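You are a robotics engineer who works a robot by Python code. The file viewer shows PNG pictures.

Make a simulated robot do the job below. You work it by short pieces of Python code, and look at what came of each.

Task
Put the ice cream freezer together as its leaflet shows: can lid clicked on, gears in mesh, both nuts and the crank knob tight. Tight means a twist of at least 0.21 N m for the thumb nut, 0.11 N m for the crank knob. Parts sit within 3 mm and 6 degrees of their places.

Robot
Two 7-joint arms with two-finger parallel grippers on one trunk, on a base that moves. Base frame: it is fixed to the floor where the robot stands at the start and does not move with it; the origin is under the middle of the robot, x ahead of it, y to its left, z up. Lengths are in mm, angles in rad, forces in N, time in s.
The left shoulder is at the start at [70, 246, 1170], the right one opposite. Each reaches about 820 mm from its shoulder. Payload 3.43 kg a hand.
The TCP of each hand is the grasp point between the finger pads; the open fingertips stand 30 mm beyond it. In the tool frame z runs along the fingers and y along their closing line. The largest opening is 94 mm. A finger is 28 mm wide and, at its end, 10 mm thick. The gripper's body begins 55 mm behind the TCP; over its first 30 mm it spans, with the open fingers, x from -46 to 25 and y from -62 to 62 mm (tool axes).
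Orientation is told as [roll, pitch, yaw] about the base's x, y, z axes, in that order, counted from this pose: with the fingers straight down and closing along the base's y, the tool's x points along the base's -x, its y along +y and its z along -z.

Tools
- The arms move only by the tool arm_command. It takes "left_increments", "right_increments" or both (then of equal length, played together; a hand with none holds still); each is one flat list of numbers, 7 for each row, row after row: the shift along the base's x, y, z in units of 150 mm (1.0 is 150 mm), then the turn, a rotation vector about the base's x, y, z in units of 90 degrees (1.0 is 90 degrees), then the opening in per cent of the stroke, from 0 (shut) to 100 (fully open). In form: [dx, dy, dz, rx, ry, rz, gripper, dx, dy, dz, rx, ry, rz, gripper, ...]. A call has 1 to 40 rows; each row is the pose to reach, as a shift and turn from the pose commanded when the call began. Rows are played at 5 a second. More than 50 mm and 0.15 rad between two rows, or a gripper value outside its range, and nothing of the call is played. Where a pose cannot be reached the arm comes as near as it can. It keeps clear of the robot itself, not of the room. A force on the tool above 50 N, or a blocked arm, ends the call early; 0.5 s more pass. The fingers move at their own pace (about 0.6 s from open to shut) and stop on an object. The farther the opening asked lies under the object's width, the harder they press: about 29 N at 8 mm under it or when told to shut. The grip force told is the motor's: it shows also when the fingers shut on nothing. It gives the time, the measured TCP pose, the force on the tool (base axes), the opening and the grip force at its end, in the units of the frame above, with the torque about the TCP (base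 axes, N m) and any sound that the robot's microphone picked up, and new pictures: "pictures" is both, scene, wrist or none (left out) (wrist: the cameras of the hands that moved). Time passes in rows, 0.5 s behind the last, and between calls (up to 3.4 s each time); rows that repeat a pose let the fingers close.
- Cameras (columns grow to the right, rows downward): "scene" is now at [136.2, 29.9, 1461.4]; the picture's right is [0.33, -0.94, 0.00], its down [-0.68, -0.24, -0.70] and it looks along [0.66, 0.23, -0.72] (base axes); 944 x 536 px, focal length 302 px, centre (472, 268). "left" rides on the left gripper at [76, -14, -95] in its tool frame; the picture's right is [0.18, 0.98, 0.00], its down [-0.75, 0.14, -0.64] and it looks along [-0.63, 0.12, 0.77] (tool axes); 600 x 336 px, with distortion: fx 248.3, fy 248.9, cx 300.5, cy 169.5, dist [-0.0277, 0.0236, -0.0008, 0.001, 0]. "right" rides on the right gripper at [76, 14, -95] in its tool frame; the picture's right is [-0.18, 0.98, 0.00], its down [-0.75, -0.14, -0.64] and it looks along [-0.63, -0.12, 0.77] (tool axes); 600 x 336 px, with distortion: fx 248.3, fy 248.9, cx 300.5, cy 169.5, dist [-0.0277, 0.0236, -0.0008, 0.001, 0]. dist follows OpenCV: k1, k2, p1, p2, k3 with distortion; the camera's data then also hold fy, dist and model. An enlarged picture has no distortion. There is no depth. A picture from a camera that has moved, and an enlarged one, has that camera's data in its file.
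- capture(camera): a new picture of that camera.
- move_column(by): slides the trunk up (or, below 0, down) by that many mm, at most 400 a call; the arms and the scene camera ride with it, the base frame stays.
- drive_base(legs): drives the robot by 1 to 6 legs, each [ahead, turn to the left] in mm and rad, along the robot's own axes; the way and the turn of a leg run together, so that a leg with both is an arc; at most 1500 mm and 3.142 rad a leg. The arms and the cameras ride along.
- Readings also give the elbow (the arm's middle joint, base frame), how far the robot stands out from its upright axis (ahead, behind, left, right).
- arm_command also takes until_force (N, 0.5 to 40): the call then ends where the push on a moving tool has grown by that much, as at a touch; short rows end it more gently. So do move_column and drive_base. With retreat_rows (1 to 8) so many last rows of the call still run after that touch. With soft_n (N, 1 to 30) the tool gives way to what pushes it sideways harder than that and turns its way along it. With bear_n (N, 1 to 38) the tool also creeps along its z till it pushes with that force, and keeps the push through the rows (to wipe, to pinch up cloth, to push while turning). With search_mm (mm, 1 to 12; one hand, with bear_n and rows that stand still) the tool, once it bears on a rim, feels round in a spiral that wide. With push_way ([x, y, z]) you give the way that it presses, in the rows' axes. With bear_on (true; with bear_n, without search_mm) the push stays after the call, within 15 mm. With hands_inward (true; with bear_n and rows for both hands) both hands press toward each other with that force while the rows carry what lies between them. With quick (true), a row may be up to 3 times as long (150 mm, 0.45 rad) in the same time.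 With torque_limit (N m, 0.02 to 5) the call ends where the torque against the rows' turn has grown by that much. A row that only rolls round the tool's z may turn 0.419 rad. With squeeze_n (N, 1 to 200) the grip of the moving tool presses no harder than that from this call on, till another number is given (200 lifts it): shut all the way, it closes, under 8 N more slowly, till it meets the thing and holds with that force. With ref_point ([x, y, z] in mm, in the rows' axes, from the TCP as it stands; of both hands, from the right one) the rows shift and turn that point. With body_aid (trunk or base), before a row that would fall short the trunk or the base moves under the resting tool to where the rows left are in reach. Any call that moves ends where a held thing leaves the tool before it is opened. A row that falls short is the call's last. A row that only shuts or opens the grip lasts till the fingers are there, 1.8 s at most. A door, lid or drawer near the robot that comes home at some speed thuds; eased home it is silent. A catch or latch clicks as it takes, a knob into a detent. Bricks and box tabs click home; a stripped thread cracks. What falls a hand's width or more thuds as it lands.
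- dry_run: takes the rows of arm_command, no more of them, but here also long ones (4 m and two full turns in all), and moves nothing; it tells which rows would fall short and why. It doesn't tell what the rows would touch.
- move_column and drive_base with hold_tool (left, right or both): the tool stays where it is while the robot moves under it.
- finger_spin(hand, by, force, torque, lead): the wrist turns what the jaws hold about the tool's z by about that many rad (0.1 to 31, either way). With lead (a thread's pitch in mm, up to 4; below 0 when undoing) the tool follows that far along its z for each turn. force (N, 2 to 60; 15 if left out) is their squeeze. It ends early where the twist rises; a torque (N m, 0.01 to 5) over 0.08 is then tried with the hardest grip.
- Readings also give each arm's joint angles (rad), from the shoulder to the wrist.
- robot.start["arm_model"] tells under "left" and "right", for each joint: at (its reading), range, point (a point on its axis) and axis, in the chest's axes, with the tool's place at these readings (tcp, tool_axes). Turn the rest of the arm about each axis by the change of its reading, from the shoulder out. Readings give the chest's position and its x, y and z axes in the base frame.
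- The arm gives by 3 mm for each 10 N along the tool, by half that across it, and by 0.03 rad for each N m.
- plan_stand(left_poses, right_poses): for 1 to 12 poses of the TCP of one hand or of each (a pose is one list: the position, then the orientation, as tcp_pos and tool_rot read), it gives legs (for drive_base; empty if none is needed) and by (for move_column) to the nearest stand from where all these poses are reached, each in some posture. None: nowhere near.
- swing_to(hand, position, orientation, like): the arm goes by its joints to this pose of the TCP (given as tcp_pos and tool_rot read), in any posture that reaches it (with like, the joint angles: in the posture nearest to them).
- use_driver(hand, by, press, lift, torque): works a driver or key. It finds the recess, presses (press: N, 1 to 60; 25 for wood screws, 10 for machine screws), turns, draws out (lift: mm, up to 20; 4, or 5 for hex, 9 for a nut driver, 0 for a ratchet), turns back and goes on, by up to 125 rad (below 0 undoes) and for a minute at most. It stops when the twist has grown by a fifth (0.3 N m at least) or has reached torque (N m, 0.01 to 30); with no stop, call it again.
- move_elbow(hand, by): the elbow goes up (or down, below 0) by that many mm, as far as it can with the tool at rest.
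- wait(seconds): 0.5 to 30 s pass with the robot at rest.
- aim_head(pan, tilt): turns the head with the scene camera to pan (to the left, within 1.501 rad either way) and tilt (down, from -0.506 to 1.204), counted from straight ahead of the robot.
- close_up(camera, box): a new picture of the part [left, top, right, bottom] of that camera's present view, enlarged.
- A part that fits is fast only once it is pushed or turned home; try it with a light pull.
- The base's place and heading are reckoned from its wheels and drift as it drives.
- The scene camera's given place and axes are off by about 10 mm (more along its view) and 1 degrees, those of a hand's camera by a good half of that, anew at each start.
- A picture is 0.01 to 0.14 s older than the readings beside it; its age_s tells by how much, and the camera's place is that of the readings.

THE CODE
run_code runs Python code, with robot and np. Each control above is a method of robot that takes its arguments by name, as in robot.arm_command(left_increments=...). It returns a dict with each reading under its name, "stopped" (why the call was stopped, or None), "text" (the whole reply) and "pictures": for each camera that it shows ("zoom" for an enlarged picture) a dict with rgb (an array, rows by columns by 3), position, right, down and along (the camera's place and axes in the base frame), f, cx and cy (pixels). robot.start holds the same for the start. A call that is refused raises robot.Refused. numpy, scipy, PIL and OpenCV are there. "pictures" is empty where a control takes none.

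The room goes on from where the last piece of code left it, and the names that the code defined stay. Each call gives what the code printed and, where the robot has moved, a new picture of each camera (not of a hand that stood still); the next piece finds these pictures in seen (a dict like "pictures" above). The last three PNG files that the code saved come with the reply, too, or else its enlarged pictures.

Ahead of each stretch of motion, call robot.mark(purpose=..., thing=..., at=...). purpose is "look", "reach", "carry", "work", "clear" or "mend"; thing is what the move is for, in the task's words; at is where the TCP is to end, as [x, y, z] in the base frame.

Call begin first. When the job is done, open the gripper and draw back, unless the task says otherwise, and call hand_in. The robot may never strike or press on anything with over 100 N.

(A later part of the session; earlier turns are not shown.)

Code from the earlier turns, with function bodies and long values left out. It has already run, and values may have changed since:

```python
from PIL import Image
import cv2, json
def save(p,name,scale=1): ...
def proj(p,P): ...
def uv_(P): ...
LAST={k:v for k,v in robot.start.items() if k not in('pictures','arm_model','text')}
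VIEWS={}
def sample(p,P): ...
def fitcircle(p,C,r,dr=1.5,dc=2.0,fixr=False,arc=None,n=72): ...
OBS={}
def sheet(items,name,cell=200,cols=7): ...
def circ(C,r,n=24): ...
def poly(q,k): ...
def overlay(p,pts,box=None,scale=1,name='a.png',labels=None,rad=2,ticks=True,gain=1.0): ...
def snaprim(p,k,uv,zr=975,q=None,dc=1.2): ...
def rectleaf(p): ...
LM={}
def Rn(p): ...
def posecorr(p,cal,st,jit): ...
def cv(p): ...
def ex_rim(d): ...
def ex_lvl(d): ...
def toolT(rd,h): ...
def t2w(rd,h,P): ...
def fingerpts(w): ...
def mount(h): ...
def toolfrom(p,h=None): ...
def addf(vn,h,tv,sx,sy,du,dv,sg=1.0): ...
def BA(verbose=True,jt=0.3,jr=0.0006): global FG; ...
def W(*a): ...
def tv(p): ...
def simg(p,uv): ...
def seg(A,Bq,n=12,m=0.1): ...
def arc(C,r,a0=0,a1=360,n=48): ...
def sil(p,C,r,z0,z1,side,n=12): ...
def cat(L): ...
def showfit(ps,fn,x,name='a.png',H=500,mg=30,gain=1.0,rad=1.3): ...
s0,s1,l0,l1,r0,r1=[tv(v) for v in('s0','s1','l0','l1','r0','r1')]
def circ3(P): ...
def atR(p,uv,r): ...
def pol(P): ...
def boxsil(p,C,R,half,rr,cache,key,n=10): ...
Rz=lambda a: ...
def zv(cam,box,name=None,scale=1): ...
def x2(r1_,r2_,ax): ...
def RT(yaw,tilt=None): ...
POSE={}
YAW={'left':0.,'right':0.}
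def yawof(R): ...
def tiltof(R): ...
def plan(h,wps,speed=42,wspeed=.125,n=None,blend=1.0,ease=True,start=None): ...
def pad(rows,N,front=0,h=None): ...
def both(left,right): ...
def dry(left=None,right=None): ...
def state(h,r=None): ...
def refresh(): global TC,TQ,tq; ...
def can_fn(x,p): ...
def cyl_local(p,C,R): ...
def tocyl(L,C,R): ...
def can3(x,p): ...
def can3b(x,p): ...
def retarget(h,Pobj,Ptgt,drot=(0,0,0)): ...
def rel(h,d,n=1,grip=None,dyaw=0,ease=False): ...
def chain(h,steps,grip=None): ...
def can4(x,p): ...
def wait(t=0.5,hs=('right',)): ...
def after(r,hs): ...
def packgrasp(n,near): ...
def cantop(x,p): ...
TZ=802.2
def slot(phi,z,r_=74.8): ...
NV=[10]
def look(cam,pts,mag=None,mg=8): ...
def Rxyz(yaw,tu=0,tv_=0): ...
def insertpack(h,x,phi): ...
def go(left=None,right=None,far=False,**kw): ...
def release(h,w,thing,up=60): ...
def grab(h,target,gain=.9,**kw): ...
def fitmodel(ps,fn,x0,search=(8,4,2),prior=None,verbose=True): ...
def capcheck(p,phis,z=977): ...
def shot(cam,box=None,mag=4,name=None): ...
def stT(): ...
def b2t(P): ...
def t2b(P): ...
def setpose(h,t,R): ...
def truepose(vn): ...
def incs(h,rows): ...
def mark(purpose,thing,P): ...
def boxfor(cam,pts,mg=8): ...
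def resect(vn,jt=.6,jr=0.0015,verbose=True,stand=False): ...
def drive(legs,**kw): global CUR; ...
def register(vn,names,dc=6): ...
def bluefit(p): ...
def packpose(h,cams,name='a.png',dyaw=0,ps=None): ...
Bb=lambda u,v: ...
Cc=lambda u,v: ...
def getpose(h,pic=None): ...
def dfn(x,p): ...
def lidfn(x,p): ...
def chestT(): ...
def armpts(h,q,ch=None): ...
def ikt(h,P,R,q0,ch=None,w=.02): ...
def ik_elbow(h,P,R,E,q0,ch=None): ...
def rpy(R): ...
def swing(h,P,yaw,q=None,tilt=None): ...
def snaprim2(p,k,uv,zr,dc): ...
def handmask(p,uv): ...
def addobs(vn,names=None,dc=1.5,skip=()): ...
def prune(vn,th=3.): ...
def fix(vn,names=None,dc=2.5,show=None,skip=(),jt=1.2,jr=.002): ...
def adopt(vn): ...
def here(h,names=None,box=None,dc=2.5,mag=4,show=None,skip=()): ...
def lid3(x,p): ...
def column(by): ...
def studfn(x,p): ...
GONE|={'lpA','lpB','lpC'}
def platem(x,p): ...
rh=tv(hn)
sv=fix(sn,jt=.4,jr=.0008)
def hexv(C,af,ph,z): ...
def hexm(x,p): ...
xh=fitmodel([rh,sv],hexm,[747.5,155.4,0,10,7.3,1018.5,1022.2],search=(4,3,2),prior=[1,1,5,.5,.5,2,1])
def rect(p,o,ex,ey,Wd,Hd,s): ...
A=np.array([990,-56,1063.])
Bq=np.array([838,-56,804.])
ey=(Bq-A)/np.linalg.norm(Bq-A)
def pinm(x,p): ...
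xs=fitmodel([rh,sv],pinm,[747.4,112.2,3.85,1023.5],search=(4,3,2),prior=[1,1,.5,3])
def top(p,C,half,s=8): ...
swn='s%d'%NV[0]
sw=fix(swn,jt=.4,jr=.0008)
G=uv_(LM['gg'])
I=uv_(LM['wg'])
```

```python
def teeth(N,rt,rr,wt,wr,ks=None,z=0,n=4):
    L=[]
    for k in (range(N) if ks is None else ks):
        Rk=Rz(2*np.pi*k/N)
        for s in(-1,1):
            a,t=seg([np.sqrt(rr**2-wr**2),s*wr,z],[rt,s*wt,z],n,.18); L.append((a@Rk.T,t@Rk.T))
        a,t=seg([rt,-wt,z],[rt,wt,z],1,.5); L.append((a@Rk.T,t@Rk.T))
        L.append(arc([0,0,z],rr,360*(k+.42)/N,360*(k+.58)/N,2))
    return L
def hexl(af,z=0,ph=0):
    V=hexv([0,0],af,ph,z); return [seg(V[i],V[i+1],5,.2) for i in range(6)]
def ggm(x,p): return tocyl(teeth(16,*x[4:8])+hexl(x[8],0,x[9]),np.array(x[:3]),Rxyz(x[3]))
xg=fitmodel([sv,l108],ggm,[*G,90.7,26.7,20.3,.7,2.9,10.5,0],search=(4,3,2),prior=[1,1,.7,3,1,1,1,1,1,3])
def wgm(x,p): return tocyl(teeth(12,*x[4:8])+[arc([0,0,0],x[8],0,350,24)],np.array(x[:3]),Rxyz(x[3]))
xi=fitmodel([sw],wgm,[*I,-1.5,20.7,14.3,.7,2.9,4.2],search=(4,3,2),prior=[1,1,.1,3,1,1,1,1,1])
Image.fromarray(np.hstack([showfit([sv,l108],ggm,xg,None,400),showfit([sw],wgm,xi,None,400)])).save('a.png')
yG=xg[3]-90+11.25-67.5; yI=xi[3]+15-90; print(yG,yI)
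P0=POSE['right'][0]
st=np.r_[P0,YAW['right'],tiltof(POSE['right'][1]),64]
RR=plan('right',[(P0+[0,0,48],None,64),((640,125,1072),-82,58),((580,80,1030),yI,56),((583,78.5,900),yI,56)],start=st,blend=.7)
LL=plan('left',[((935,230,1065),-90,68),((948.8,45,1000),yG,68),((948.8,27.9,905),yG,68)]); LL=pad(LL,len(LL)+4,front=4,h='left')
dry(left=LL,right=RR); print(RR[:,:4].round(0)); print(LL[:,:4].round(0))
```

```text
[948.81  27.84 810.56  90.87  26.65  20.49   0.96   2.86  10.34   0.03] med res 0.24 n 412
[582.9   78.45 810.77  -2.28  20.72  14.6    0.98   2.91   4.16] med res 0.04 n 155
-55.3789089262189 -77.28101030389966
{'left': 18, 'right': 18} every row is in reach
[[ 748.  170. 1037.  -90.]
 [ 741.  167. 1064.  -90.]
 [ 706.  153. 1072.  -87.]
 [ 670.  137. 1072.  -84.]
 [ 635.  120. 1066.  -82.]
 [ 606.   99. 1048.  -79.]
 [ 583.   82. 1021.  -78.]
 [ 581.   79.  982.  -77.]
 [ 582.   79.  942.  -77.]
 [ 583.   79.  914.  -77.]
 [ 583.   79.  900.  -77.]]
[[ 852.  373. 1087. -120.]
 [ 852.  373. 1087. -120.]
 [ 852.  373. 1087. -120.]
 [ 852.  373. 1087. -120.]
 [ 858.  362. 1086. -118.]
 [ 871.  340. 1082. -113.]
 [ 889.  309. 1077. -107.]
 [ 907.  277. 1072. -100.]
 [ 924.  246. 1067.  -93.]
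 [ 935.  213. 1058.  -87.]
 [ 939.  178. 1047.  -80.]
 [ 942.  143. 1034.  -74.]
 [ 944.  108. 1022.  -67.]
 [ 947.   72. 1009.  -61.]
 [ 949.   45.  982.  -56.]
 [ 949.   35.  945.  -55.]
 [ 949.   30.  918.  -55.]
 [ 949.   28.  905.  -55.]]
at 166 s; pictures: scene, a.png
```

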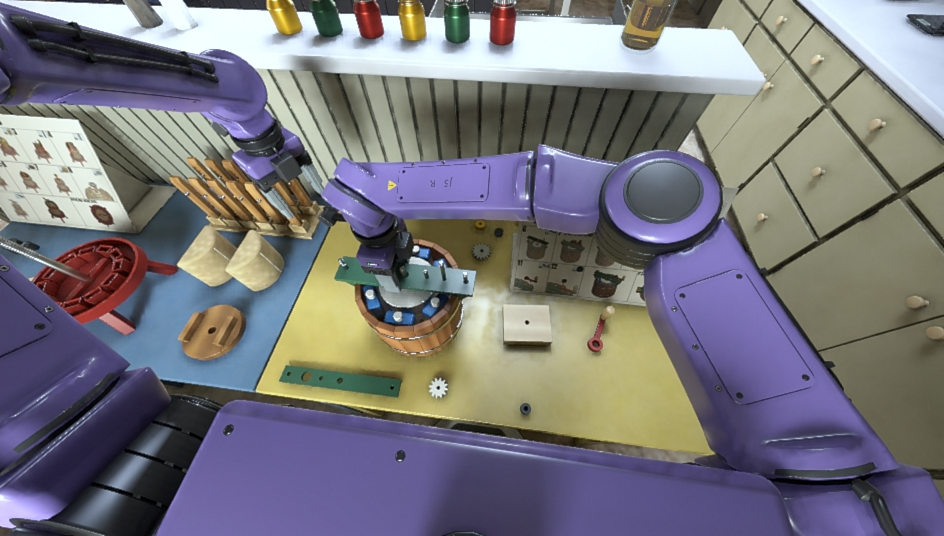

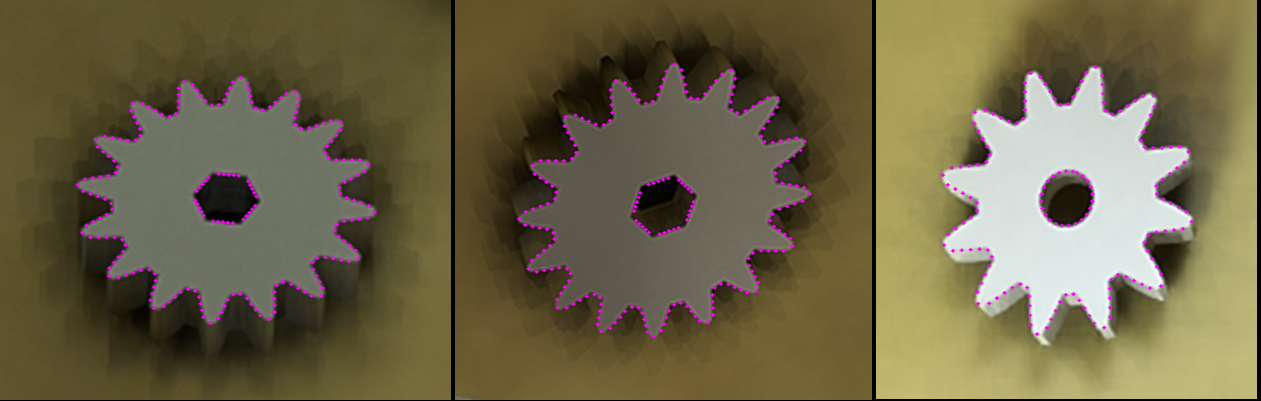

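```python
def simpath(h,rows,q=None,ch=None):
    q=np.array(LAST[h+'_joint angles']) if q is None else q; out=[]
    for k in rows:
        s=ikt(h,k[:3],RT(k[3],k[4:7]),q,ch); q=s[0] if isinstance(s,tuple) else s; out.append((q,armpts(h,q,ch)[2]))
    return out
def segd(A,Bq,P):
    t=np.clip((P-A)@(Bq-A)/((Bq-A)@(Bq-A)),0,1); return np.linalg.norm(A+t*(Bq-A)-P)
L2=np.vstack([LL,LL[-1]-np.r_[0,0,35,0,0,0,0,0],LL[-1]-np.r_[0,0,71,0,0,0,0,0]])
sl=simpath('left',L2); sr=simpath('right',pad(RR,len(L2)))
for (q,a),(q2,b) in list(zip(sl,sr))[::2]+[(sl[-1],sr[-1])]:
    print(a[3].round(),a[5].round(),'pin',round(segd(a[3],a[5],np.array([747,79,1063]))),'| R',b[3].round(),b[5].round(),'arms',round(min(segd(a[3],a[5],b[3]+(b[5]-b[3])*t) for t in np.linspace(0,1,11))),q.round(2),q2.round(2))
```

```text
[ 562.  354. 1447.] [ 851.  372. 1277.] pin 378 | R [ 693. -156. 1287.] [ 747.  170. 1227.] arms 220 [ 2.71  0.44 -0.08  1.73 -0.14 -1.12 -1.81] [ 1.84 -0.28  1.34  1.27  1.42  1.63 -0.57]
[ 562.  354. 1447.] [ 851.  372. 1277.] pin 378 | R [ 694. -179. 1312.] [ 706.  153. 1262.] arms 229 [ 2.71  0.44 -0.08  1.73 -0.14 -1.12 -1.81] [ 1.92 -0.19  1.41  1.48  1.43  1.66 -0.51]
[ 569.  346. 1447.] [ 858.  361. 1276.] pin 370 | R [ 699. -204. 1318.] [ 635.  120. 1256.] arms 267 [ 2.69  0.41 -0.07  1.72 -0.12 -1.12 -1.76] [ 1.93 -0.11  1.46  1.79  1.41  1.62 -0.35]
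[ 602.  307. 1441.] [ 889.  308. 1267.] pin 338 | R [ 707. -217. 1301.] [ 583.   82. 1211.] arms 305 [ 2.57  0.28  0.01  1.64  0.   -1.1  -1.54] [ 1.87 -0.06  1.41  2.04  1.32  1.52 -0.18]
[ 634.  260. 1425.] [ 924.  246. 1257.] pin 307 | R [ 713. -202. 1261.] [ 582.   79. 1132.] arms 331 [ 2.45  0.12  0.07  1.5   0.14 -1.13 -1.26] [ 1.74 -0.12  1.23  2.01  1.18  1.39 -0.09]
[ 652.  212. 1407.] [ 939.  178. 1237.] pin 269 | R [ 713. -194. 1237.] [ 583.   79. 1090.] arms 322 [ 2.36 -0.05  0.1   1.41  0.25 -1.11 -0.97] [ 1.67 -0.15  1.14  1.96  1.12  1.32 -0.05]
[ 661.  165. 1384.] [ 944.  108. 1212.] pin 234 | R [ 713. -194. 1237.] [ 583.   79. 1090.] arms 277 [ 2.28 -0.21  0.12  1.32  0.35 -1.11 -0.67] [ 1.67 -0.15  1.14  1.96  1.12  1.32 -0.05]
[ 672.  127. 1344.] [ 948.   45. 1172.] pin 199 | R [ 713. -194. 1237.] [ 583.   79. 1090.] arms 229 [ 2.14 -0.35  0.1   1.17  0.42 -1.11 -0.41] [ 1.67 -0.15  1.14  1.96  1.12  1.32 -0.05]
[ 687.  119. 1299.] [ 949.   30. 1108.] pin 156 | R [ 713. -194. 1237.] [ 583.   79. 1090.] arms 201 [ 1.97 -0.38  0.08  1.06  0.37 -1.03 -0.37] [ 1.67 -0.15  1.14  1.96  1.12  1.32 -0.05]
[ 695.  120. 1260.] [ 949.   28. 1060.] pin 123 | R [ 713. -194. 1237.] [ 583.   79. 1090.] arms 183 [ 1.82 -0.38  0.06  0.96  0.31 -0.99 -0.36] [ 1.67 -0.15  1.14  1.96  1.12  1.32 -0.05]
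[ 698.  121. 1227.] [ 949.   28. 1024.] pin 97 | R [ 713. -194. 1237.] [ 583.   79. 1090.] arms 168 [ 1.7  -0.38  0.02  0.86  0.29 -0.97 -0.36] [ 1.67 -0.15  1.14  1.96  1.12  1.32 -0.05]
at 166 s; pictures: none, as the robot has not moved
```

```python
release('right',64,'lower plate',48)
P0=POSE['right'][0]
RR=plan('right',[(P0+[0,0,50],None,64),((640,125,1074),-82,58),((580,80,1030),yI,56),((583,78.5,900),yI,56)],blend=.6)
mark('reach','big gear and idler gear',(948.8,27.9,833.6))
r=go(left=LL,right=RR,far=True)
```

```text
right: P[ 747.89  170.41 1023.39] yaw -90.23 tilt[-0.11 -0.24] w 63.7 gf 0.1 F[-0.09  0.04  0.4 ] T[-0.01  0.01  0.01] q[ 1.81 -0.28  1.32  1.27  1.41  1.61 -0.55] elb[ 695. -155. 1282.]
t 166.9 chest z 1222.4 stopped:  left_mean force: [0.13, 0.02, 0.12] right_mean force: [0.19, -0.13, -0.44]
  lag right [0.22 0.26 0.  ] miss [0.22 0.26 0.  ]
left: P[947.46  30.68 901.52] yaw -55.28 tilt[ 0.13 -0.05] w 68.1 gf 0.2 F[-0.68  1.01  0.  ] T[ 0.03 -0.    0.02] q[ 1.9  -0.25  0.28  1.04  0.02 -1.01 -0.22] elb[ 698.  150. 1284.]
right: P[582.16  77.08 900.1 ] yaw -77.03 tilt[0.02 0.16] w 56.5 gf 0.1 F[-0.24 -0.34  0.1 ] T[0.01 0.02 0.01] q[ 1.67 -0.15  1.14  1.96  1.12  1.32 -0.05] elb[ 711. -192. 1237.]
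t 171.1 chest z 1220.8 stopped: 
  lag left [-1.34  2.78 -3.48] miss [-1.34  2.78 -3.48]
  lag right [-0.84 -1.42  0.1 ] miss [-0.84 -1.42  0.1 ]
at 171 s; pictures: scene, right, left
```

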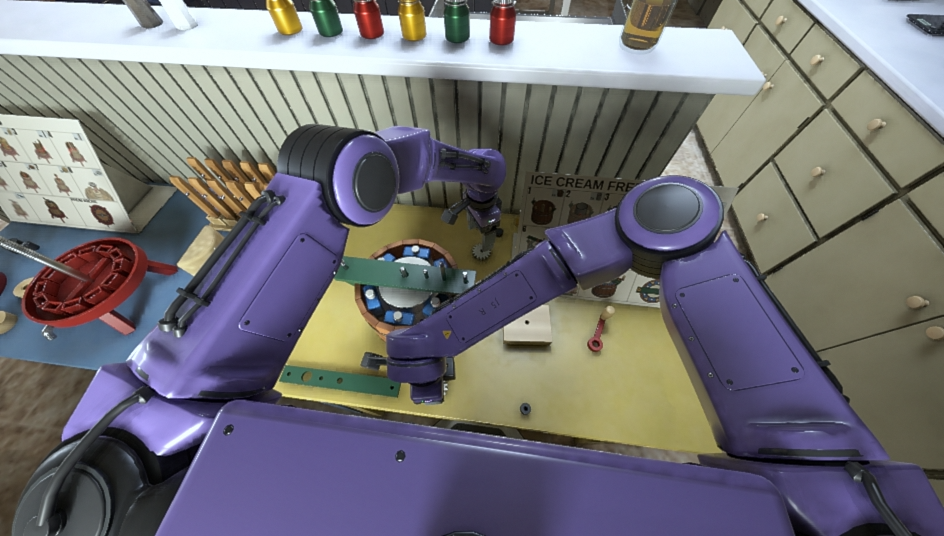

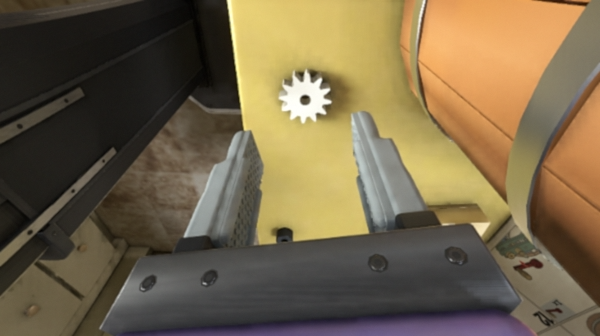

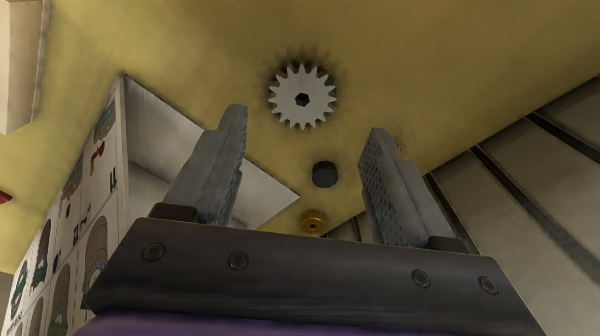

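```python
lv=here('left',names=['gg','nut2']); lvn='l%d'%NV[0]
rv=here('right',names=['wg','sp1']); rvn='r%d'%NV[0]
xg2=fitmodel([lv],lambda x,p:ggm(np.r_[x,xg[4:]],p),xg[:4],search=(8,4,2),prior=[2,2,2,3])
xi2=fitmodel([rv],lambda x,p:wgm(np.r_[x,xi[4:]],p),xi[:4],search=(8,4,2),prior=[2,2,2,3])
sv=look('scene',[[640,300,1045],[640,0,1045],[860,0,1045],[860,300,1045],[1050,40,810],[540,420,810],[560,-130,810]]); sn='s%d'%NV[0]; sv=fix(sn,names=['tpC','tpI','tpP','tpB','sp1','rim3','rim4','rim5','rim6','rim11','rim12','rim13','crank'],jt=.4,jr=.0008)
save(sv,'b.png'); overlay(lv,[],[1000,500,1600,980],1.5,'c.png',gain=1.5)
Image.fromarray(np.hstack([showfit([lv],ggm,np.r_[xg2,xg[4:]],None,400),showfit([rv],wgm,np.r_[xi2,xi[4:]],None,400)])).save('a.png'); print(lvn,rvn,sn)
```

```text
l130 shift [1.12 1.4  0.03] rot deg [ 0.02 -0.02  0.01] stand [ 1.88 -0.89] -0.16 med 0.15 []
  used ['gg'] dropped []
left true TCP [948.08  31.83 901.2 ] yaw -55.29 [ 0.19 -0.05]
r131 shift [-0.35  1.02 -0.42] rot deg [ 0.03  0.01 -0.  ] stand [ 1.88 -0.89] -0.16 med 0.13 []
  used ['wg'] dropped []
right true TCP [582.02  78.46 899.02] yaw -77.02 [0.04 0.16]
[949.09  27.49 809.59  90.93] med res 0.27 n 206
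[582.98  77.87 809.33  -2.39] med res 0.31 n 152
s132 shift [ 0.01  0.01 -0.06] rot deg [-0.01 -0.01  0.01] stand [ 1.88 -0.89] -0.16 med 0.39 []
  used ['tpC', 'tpI', 'tpP', 'tpB', 'sp1', 'rim3', 'rim4', 'rim5', 'rim6', 'rim11', 'rim12', 'rim13'] dropped []
l130 r131 s132
at 171 s; pictures: b.png, c.png, a.png
```

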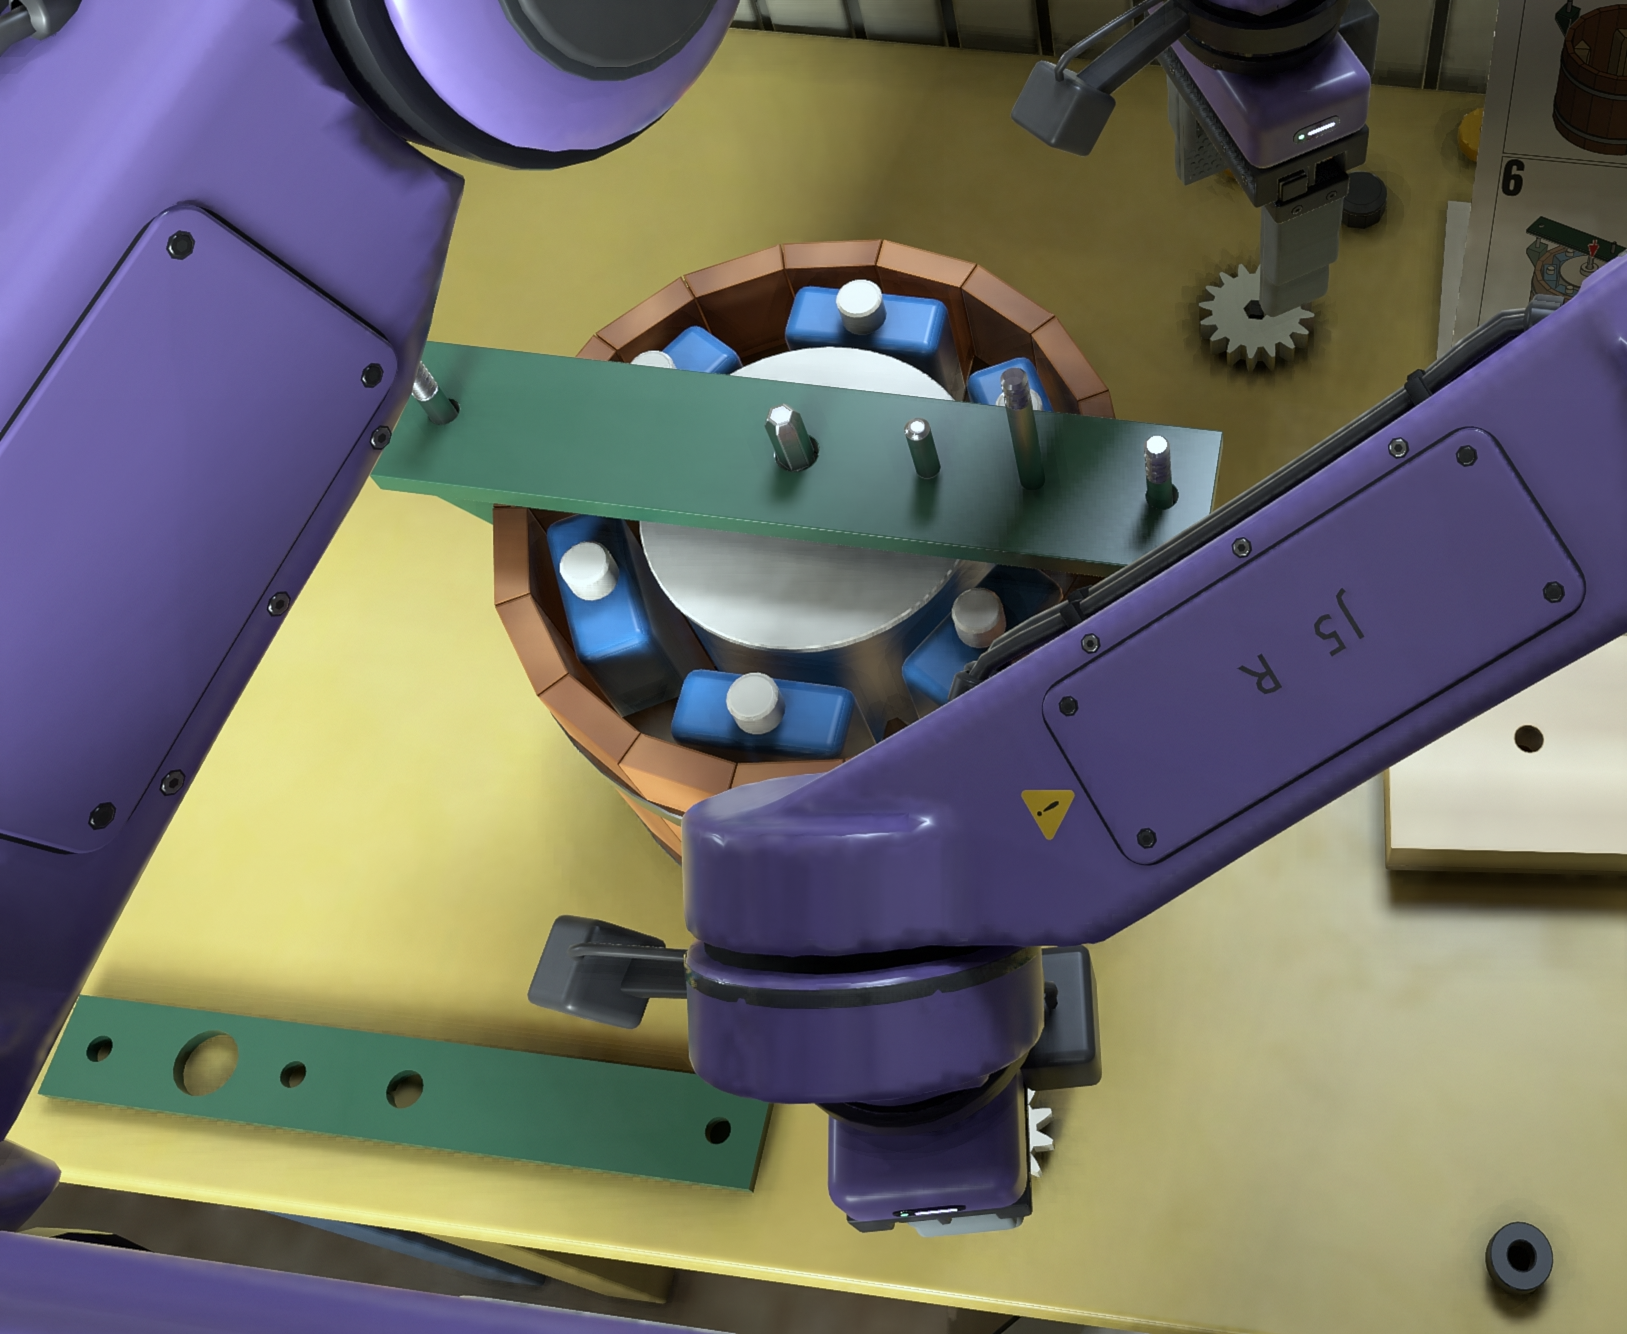

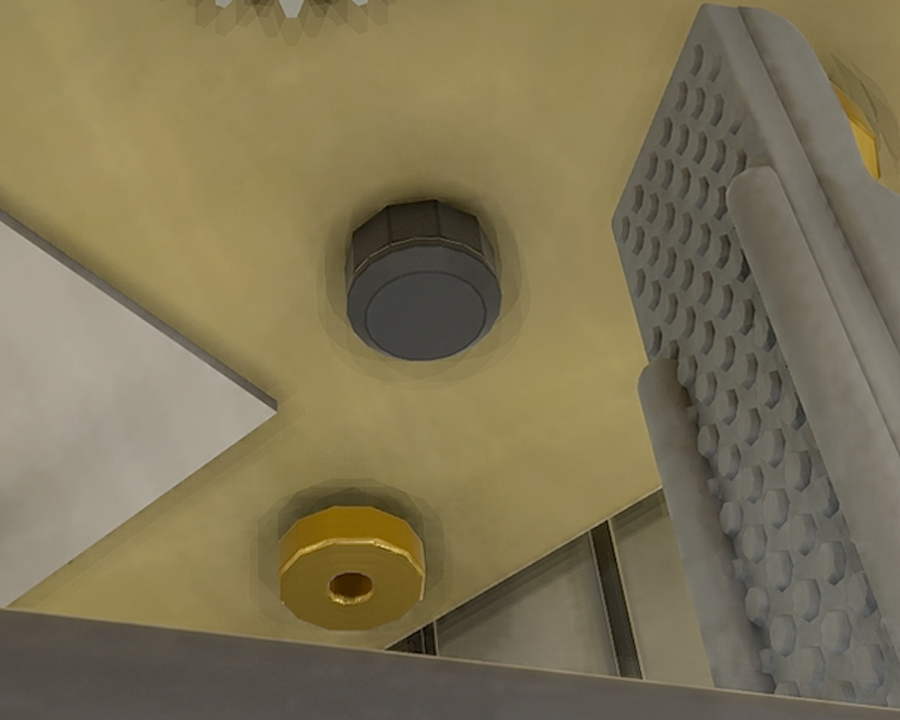

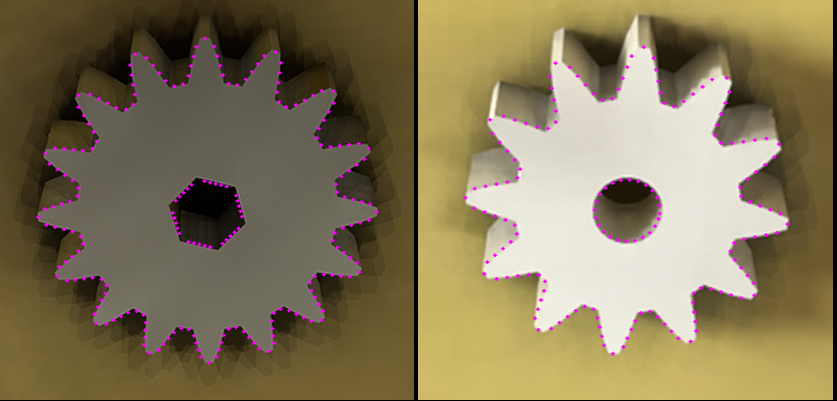

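```python
tG=np.array([948.9,27.7,833.8]); tI=np.array([582.9,78.3,833.8])
LL=plan('left',[(tG+[0,0,25],yG,66),(tG,yG,64)],n=5,blend=.3); RR=plan('right',[(tI+[0,0,25],yI,54),(tI,yI,52)],n=5,blend=.3)
# the left arm lands about 3 mm low when stretched out: aim by the measured pose
r=go(left=LL,right=RR)
lv=here('left',names=['gg']); rv=here('right',names=['wg'])
xg2=fitmodel([lv],lambda x,p:ggm(np.r_[x,xg[4:]],p),xg[:4],search=(10,5,3),prior=[2,2,2,3])
xi2=fitmodel([rv],lambda x,p:wgm(np.r_[x,xi[4:]],p),xi[:4],search=(10,5,3),prior=[2,2,2,3])
Image.fromarray(np.hstack([showfit([lv],ggm,np.r_[xg2,xg[4:]],None,500,mg=60),showfit([rv],wgm,np.r_[xi2,xi[4:]],None,500,mg=60)])).save('a.png')
```

```text
left: P[950.94  27.32 833.44] yaw -55.43 tilt[-0.27 -0.07] w 64.1 gf 0.1 F[-0.56  0.76  0.4 ] T[-0.01 -0.01  0.01] q[ 1.69 -0.28  0.23  0.85 -0.   -0.98 -0.24] elb[ 704.  146. 1227.]
right: P[583.26  79.56 833.71] yaw -77.16 tilt[ 0.   -0.26] w 52.1 gf 0.1 F[-0.63 -0.51  0.  ] T[0.02 0.   0.  ] q[ 1.55 -0.2   1.    1.85  1.03  1.23 -0.01] elb[ 708. -177. 1197.]
t 172.9 chest z 1220.8 stopped: 
  lag left [ 0.7   2.4  -3.84] miss [ 2.04 -0.38 -0.36]
  lag right [-0.49 -0.16  0.01] miss [ 0.36  1.26 -0.09]
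l133 shift [0.7  0.11 0.26] rot deg [ 0.   -0.01  0.01] stand [ 1.88 -0.89] -0.16 med 0.07 []
  used ['gg'] dropped []
left true TCP [951.01  26.29 833.09] yaw -55.40 [-0.26 -0.08]
r134 shift [ 0.79 -0.72  0.49] rot deg [-0.02 -0.01  0.01] stand [ 1.88 -0.89] -0.16 med 0.1 []
  used ['wg'] dropped []
right true TCP [584.17  78.16 834.42] yaw -77.17 [-0.01 -0.27]
[949.83  26.83 808.45  90.87] med res 0.49 n 205
[582.99  77.4  809.15  -2.39] med res 0.51 n 153
at 173 s; pictures: scene, right, left, a.png
```

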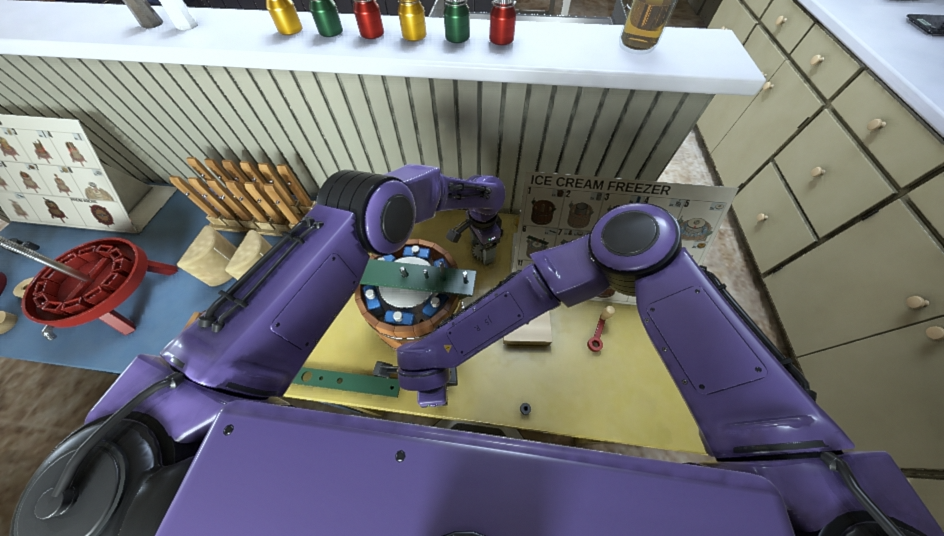

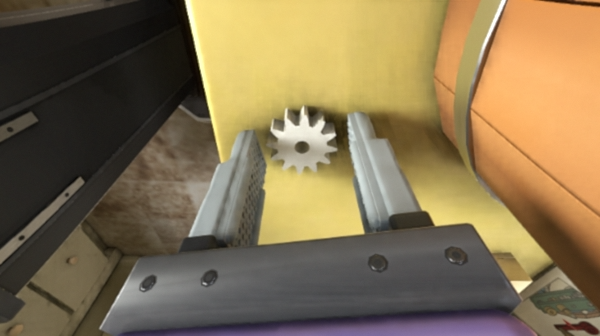

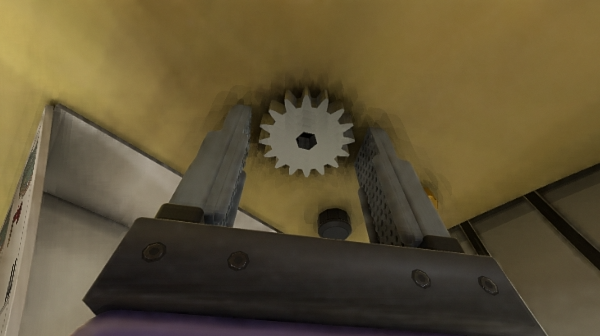

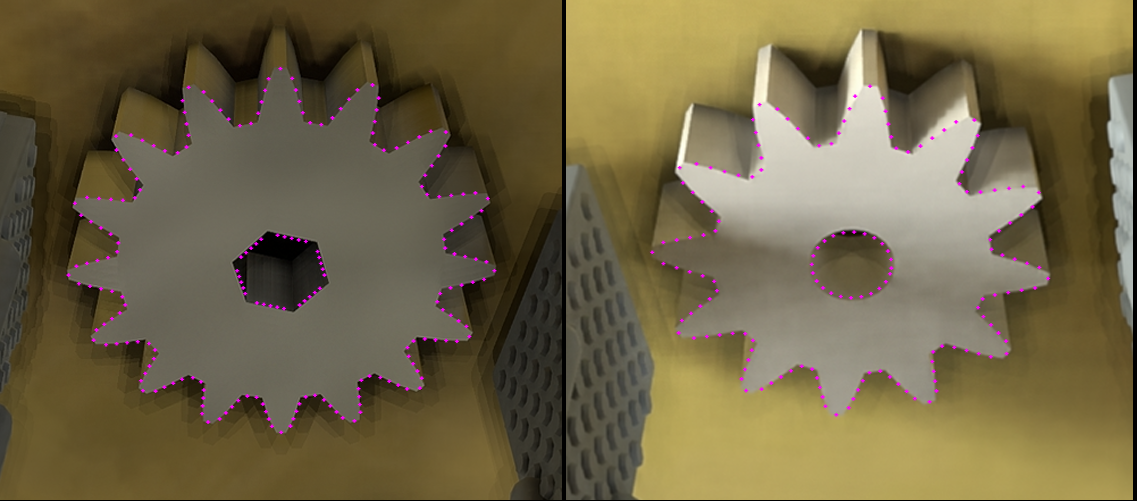

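```python
def gearfull(N,bore):
    def f(x,p):
        C=np.array([x[0],x[1],x[9]]); Rm=Rxyz(x[2]); rt,rr,wt,wr=x[3:7]
        L=teeth(N,rt,rr,wt,wr,n=5)+(hexl(x[7]) if bore=='hex' else [arc([0,0,0],x[7],0,350,24)])
        e=Rm.T@(p['position']-C); ea=np.degrees(np.arctan2(e[1],e[0]))
        if p['cam']!='scene':
            key=(id(p),N)
            if key not in KC: KC[key]=[k for k in range(N) if abs((360*k/N-ea+180)%360-180)<35]
            for k in KC[key]:
                Rk=Rz(2*np.pi*k/N); a,t=seg([rt,-wt,-x[8]],[rt,wt,-x[8]],3,.3); L.append((a@Rk.T,t@Rk.T))
                for s in(-1,1):
                    a,t=seg([rr+1,s*(wr-.3),-x[8]],[rt,s*wt,-x[8]],4,.25); L.append((a@Rk.T,t@Rk.T))
        return tocyl(L,C,Rm)
    return f
KC={}
fI=gearfull(12,'round'); fG=gearfull(16,'hex')
XI=fitmodel([rv,r131,sw],fI,[582.9,78.4,-2.3,20.5,14.4,.9,2.9,4.25,12,810.7],search=(6,4,2),prior=[1,1,2,1,1,1,1,1,3,1])
XG=fitmodel([lv,l130,s128],fG,[948.8,27.8,90.9,26.5,20.4,.9,2.9,10.6,12,810.7],search=(6,4,2),prior=[1,1,2,1,1,1,1,1,3,1])
Image.fromarray(np.hstack([showfit([lv],fG,XG,None,600,mg=30,gain=1.4),showfit([rv],fI,XI,None,600,mg=30)])).save('a.png'); print(TZ)
```

```text
[582.95  78.44  -2.39  20.6   14.44   0.92   2.78   4.33  11.65 810.65] med res 0.25 n 564
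[948.84  27.75  90.89  26.39  20.23   0.93   2.73  10.55  11.41 810.48] med res 0.26 n 771
802.2
at 173 s; pictures: a.png
```

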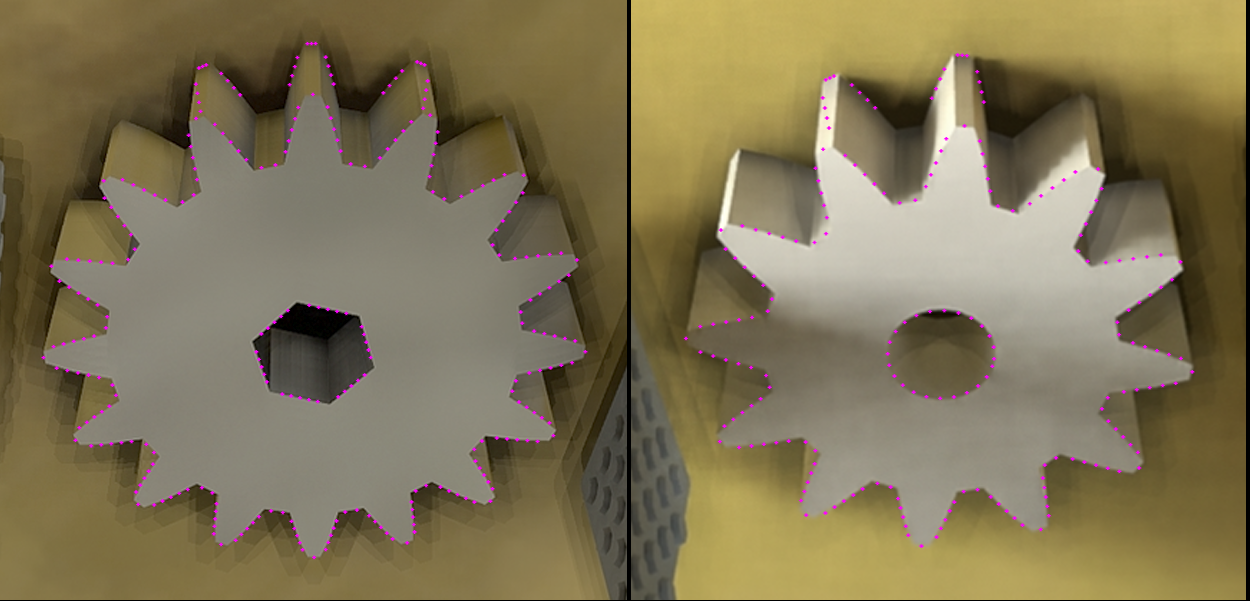

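```python
TZ=798.9
eL=(np.array([948.84,27.75,831.6])-POSE['left'][0])*.8; eR=(np.array([582.95,78.44,831.6])-POSE['right'][0])*.8
r=go(left=chain('left',[(eL,1),([0,0,0],1),([0,0,0],1,0,0)]),right=chain('right',[(eR,1),([0,0,0],1),([0,0,0],1,0,0)]))
```

```text
left: P[949.    26.76 833.42] yaw -55.42 tilt[-0.29 -0.11] w 51.3 gf 28.7 F[-0.67 -0.06  0.2 ] T[-0.    0.02  0.03] q[ 1.7  -0.27  0.23  0.87 -0.   -0.97 -0.24] elb[ 706.  148. 1226.]
right: P[583.12  78.9  832.89] yaw -77.12 tilt[-0.03 -0.22] w 39.4 gf 28.9 F[-0.18  0.93  0.5 ] T[0.   0.01 0.01] q[ 1.54 -0.21  1.    1.85  1.03  1.23 -0.  ] elb[ 707. -177. 1201.]
t 175.2 chest z 1220.8 stopped:  left_mean force: [-0.02, -0.46, 0.23] right_mean force: [-0.11, -0.21, -0.04]
  lag left [ 0.43  1.7  -2.31] miss [-0.27 -0.7   1.52]
  lag right [-0.56  0.36  0.73] miss [-0.07  0.52  0.73]
at 175 s; pictures: scene, right, left
```

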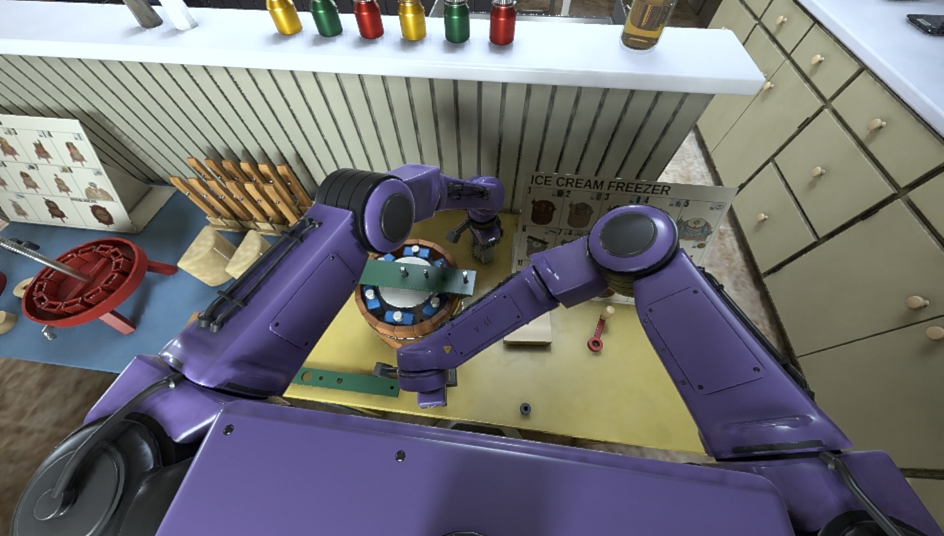

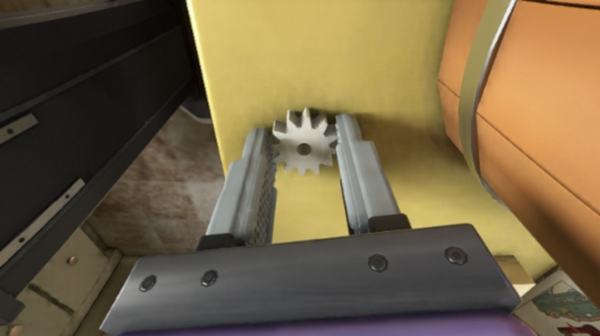

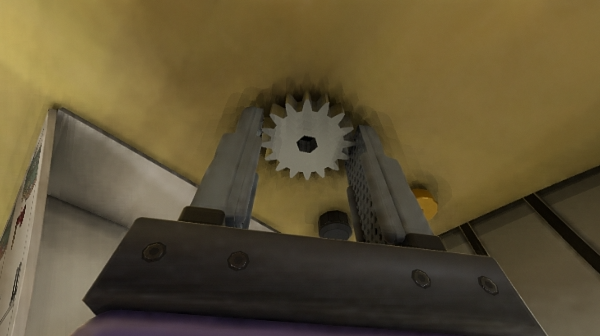

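```python
GONE|={'gg','wg'}
P0=POSE['left'][0]; yP=YAW['left']+(-0.56+60-XG[2]); print(yP)
LL=plan('left',[(P0+[0,0,60],None,0),((930,70,1010),-62,0),((850,145,1078),-78,0),((755,155.7,1078),yP,0),((747.5,155.7,1064),yP,0)],blend=.8)
dry(left=LL); print(LL[:,:4].round())
mark('carry','big gear',(747.5,155.7,1033))
r=go(left=LL,far=True)
```

```text
-86.87418834282644
{'left': 12} every row is in reach
[[ 949.   27.  848.  -55.]
 [ 949.   27.  876.  -56.]
 [ 945.   35.  916.  -57.]
 [ 939.   49.  954.  -59.]
 [ 932.   64.  992.  -61.]
 [ 915.   84. 1023.  -65.]
 [ 889.  108. 1044.  -70.]
 [ 863.  132. 1066.  -75.]
 [ 828.  147. 1077.  -80.]
 [ 787.  152. 1078.  -84.]
 [ 760.  155. 1071.  -86.]
 [ 748.  156. 1064.  -87.]]
left: P[ 746.48  159.33 1062.28] yaw -86.72 tilt[0.21 0.01] w 51.3 gf 28.5 F[ 0.06 -0.13 -0.3 ] T[-0.   -0.03 -0.01] q[ 2.84  0.23  0.32  2.24 -0.24 -0.85 -0.69] elb[ 535.  287. 1483.]
t 178.2 chest z 1220.8 stopped: 
  lag left [-1.02  3.63 -1.72] miss [-1.02  3.63 -1.72]
at 178 s; pictures: scene, left
```

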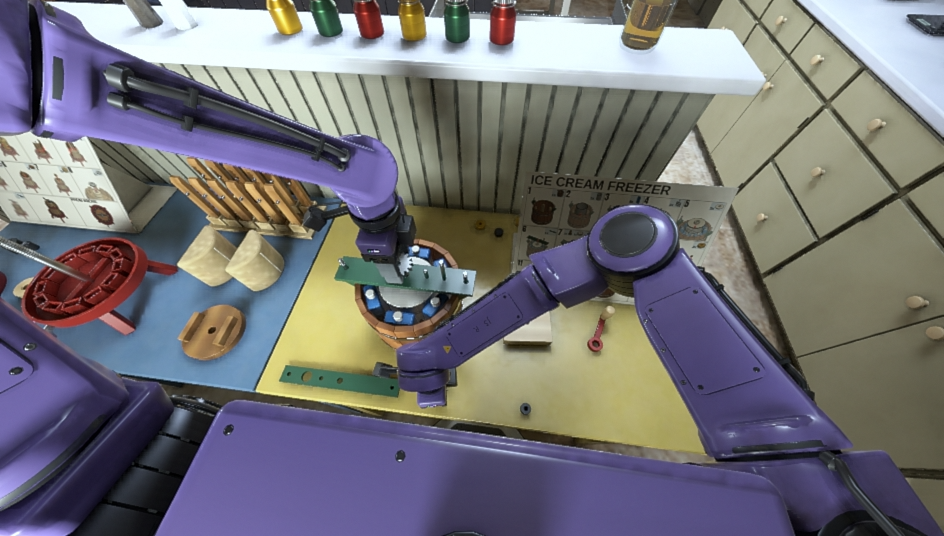

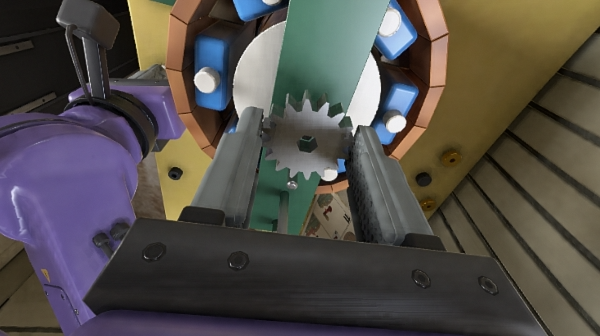

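```python
TUBBOX=[[640,300,1045],[640,0,1045],[860,0,1045],[860,300,1045],[1050,40,810],[540,420,810],[560,-130,810]]
def scn(names=None,pts=None,skip=()):
    look('scene',pts or TUBBOX); return fix('s%d'%NV[0],names=names,jt=.4,jr=.0008,skip=skip)
lv=here('left',skip=('tpA','crank','sp2'),show='c.png')
sv=scn(names=['tpC','tpI','tpP','tpB','sp1','nut1','rim2','rim3','rim4','rim10','rim11','rim12','rim13','rim14'])
P,R=POSE['left']
def ggh(x,p):
    C=np.array(x[:3]); Rm=Rxyz(*x[3:6]); ks=None if p['cam']!='scene' else KS
    return tocyl(teeth(16,*XG[3:7],ks=ks,n=5)+(hexl(XG[7]) if p['cam']!='scene' else []),C,Rm)
ph=XG[2]+YAW['left']+55.42
KS=[k for k in range(16) if abs((ph+22.5*k+75+180)%360-180)<65]
x0=np.r_[P+[0,0,-22.8],ph,0,0]
xa=fitmodel([lv],ggh,x0,search=(12,6,3),prior=[2,2,2,2,1,1])
xb=fitmodel([lv,sv],ggh,xa,search=(4,3,2),prior=[2,2,2,2,1,1])
showfit([lv,sv],ggh,xb,'a.png',600,mg=60,gain=1.3)
def tallm(x,p):
    C=x[:2]; r,zt=x[2:4]; e=p['position'][:2]-C; ea=np.degrees(np.arctan2(e[1],e[0]))
    return [sil(p,C,r,1001,1040,s) for s in(-1,1)]+([arc([*C,zt],r-1,0,350,16)] if p['cam']=='scene' else [])+[arc([*C,998.6],r,ea-80,ea+80,10)]
xt=fitmodel([s132,s128,lv],tallm,[747.4,78.6,3.9,1063],search=(5,3,2),prior=[1,1,.5,3]); showfit([s132,s128,lv],tallm,xt,'b.png',400)
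```

```text
l135 shift [0.37 0.81 0.91] rot deg [ 0.02 -0.03 -0.05] stand [ 1.88 -0.89] -0.16 med 0.52 []
  used ['sp1', 'nut1', 'rim1', 'rim4', 'rim5', 'rim6', 'rim12', 'rim13', 'rim14', 'rim15'] dropped []
left true TCP [ 746.13  159.91 1063.3 ] yaw -86.76 [ 0.24 -0.  ]
s136 shift [ 0.1   0.07 -0.15] rot deg [-0.  0.  0.] stand [ 1.88 -0.89] -0.16 med 0.31 []
  used ['tpC', 'tpI', 'tpP', 'tpB', 'sp1', 'nut1', 'rim2', 'rim3', 'rim4', 'rim10', 'rim11', 'rim12', 'rim13', 'rim14'] dropped []
[ 746.06  160.33 1040.34   59.5     0.46   -0.03] med res 0.25 n 232
[ 746.2   159.87 1039.61   59.52    0.21   -0.15] med res 0.27 n 298
[ 747.45   78.51    3.91 1060.2 ] med res 0.25 n 134
at 178 s; pictures: c.png, a.png, b.png
```

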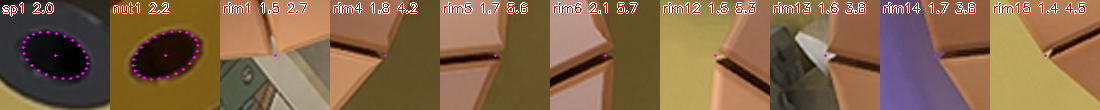

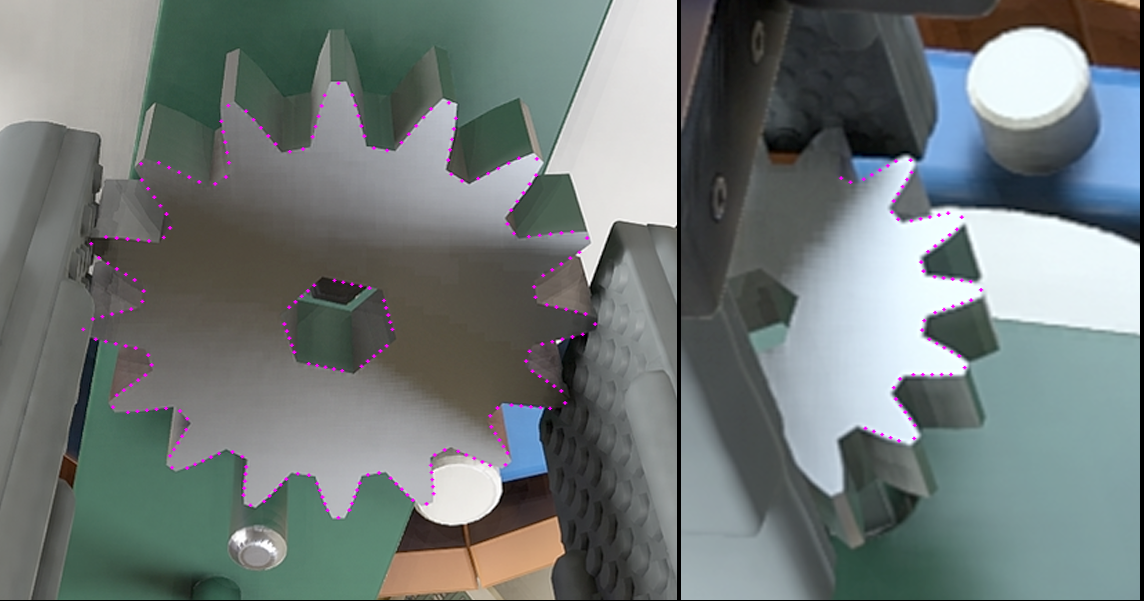

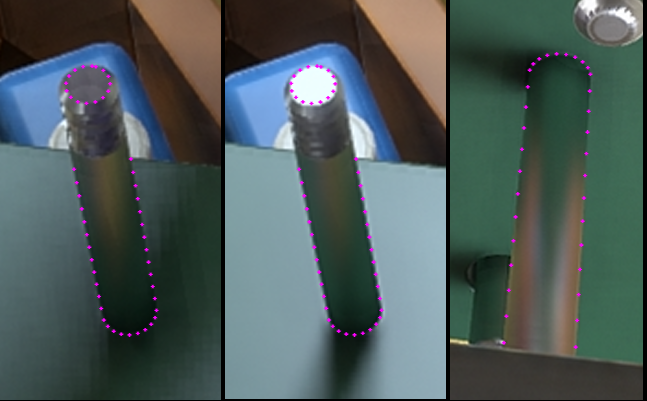

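```python
def inhand(h,C): P,R=POSE[h]; return R.T@(np.array(C)-P)
def inworld(h,c): P,R=POSE[h]; return P+R@c
cG=inhand('left',xb[:3]); print(cG)
tg=retarget('left',xb[:3],[747.5,155.7,1022.5+11.8+1.0],(-.15,.1,0))
r=go(left=plan('left',[tg],n=2))
lv=here('left',skip=('tpA','crank','sp2'))
print(inworld('left',cG))
```

```text
[-0.14  0.07 23.69]
left: P[ 747.67  154.09 1059.83] yaw -86.67 tilt[0.18 0.  ] w 51.3 gf 29.2 F[ 0.17  0.15 -0.2 ] T[-0.02  0.05  0.03] q[ 2.82  0.21  0.33  2.23 -0.24 -0.84 -0.68] elb[ 541.  281. 1487.]
t 179.1 chest z 1220.8 stopped: 
  lag left [-0.81  1.92 -0.88] miss [ 0.21 -1.71  0.84]
l137 shift [0.31 2.36 0.05] rot deg [ 0.06 -0.   -0.01] stand [ 1.88 -0.89] -0.16 med 0.5 []
  used ['sp1', 'nut1', 'rim1', 'rim4', 'rim5', 'rim6', 'rim13', 'rim14', 'rim15'] dropped []
left true TCP [ 747.7   155.39 1058.82] yaw -86.70 [0.25 0.02]
[ 747.78  155.36 1035.13]
at 179 s; pictures: scene, left, 1077_zoom.png, 1078_zoom.png, 1079_zoom.png
```

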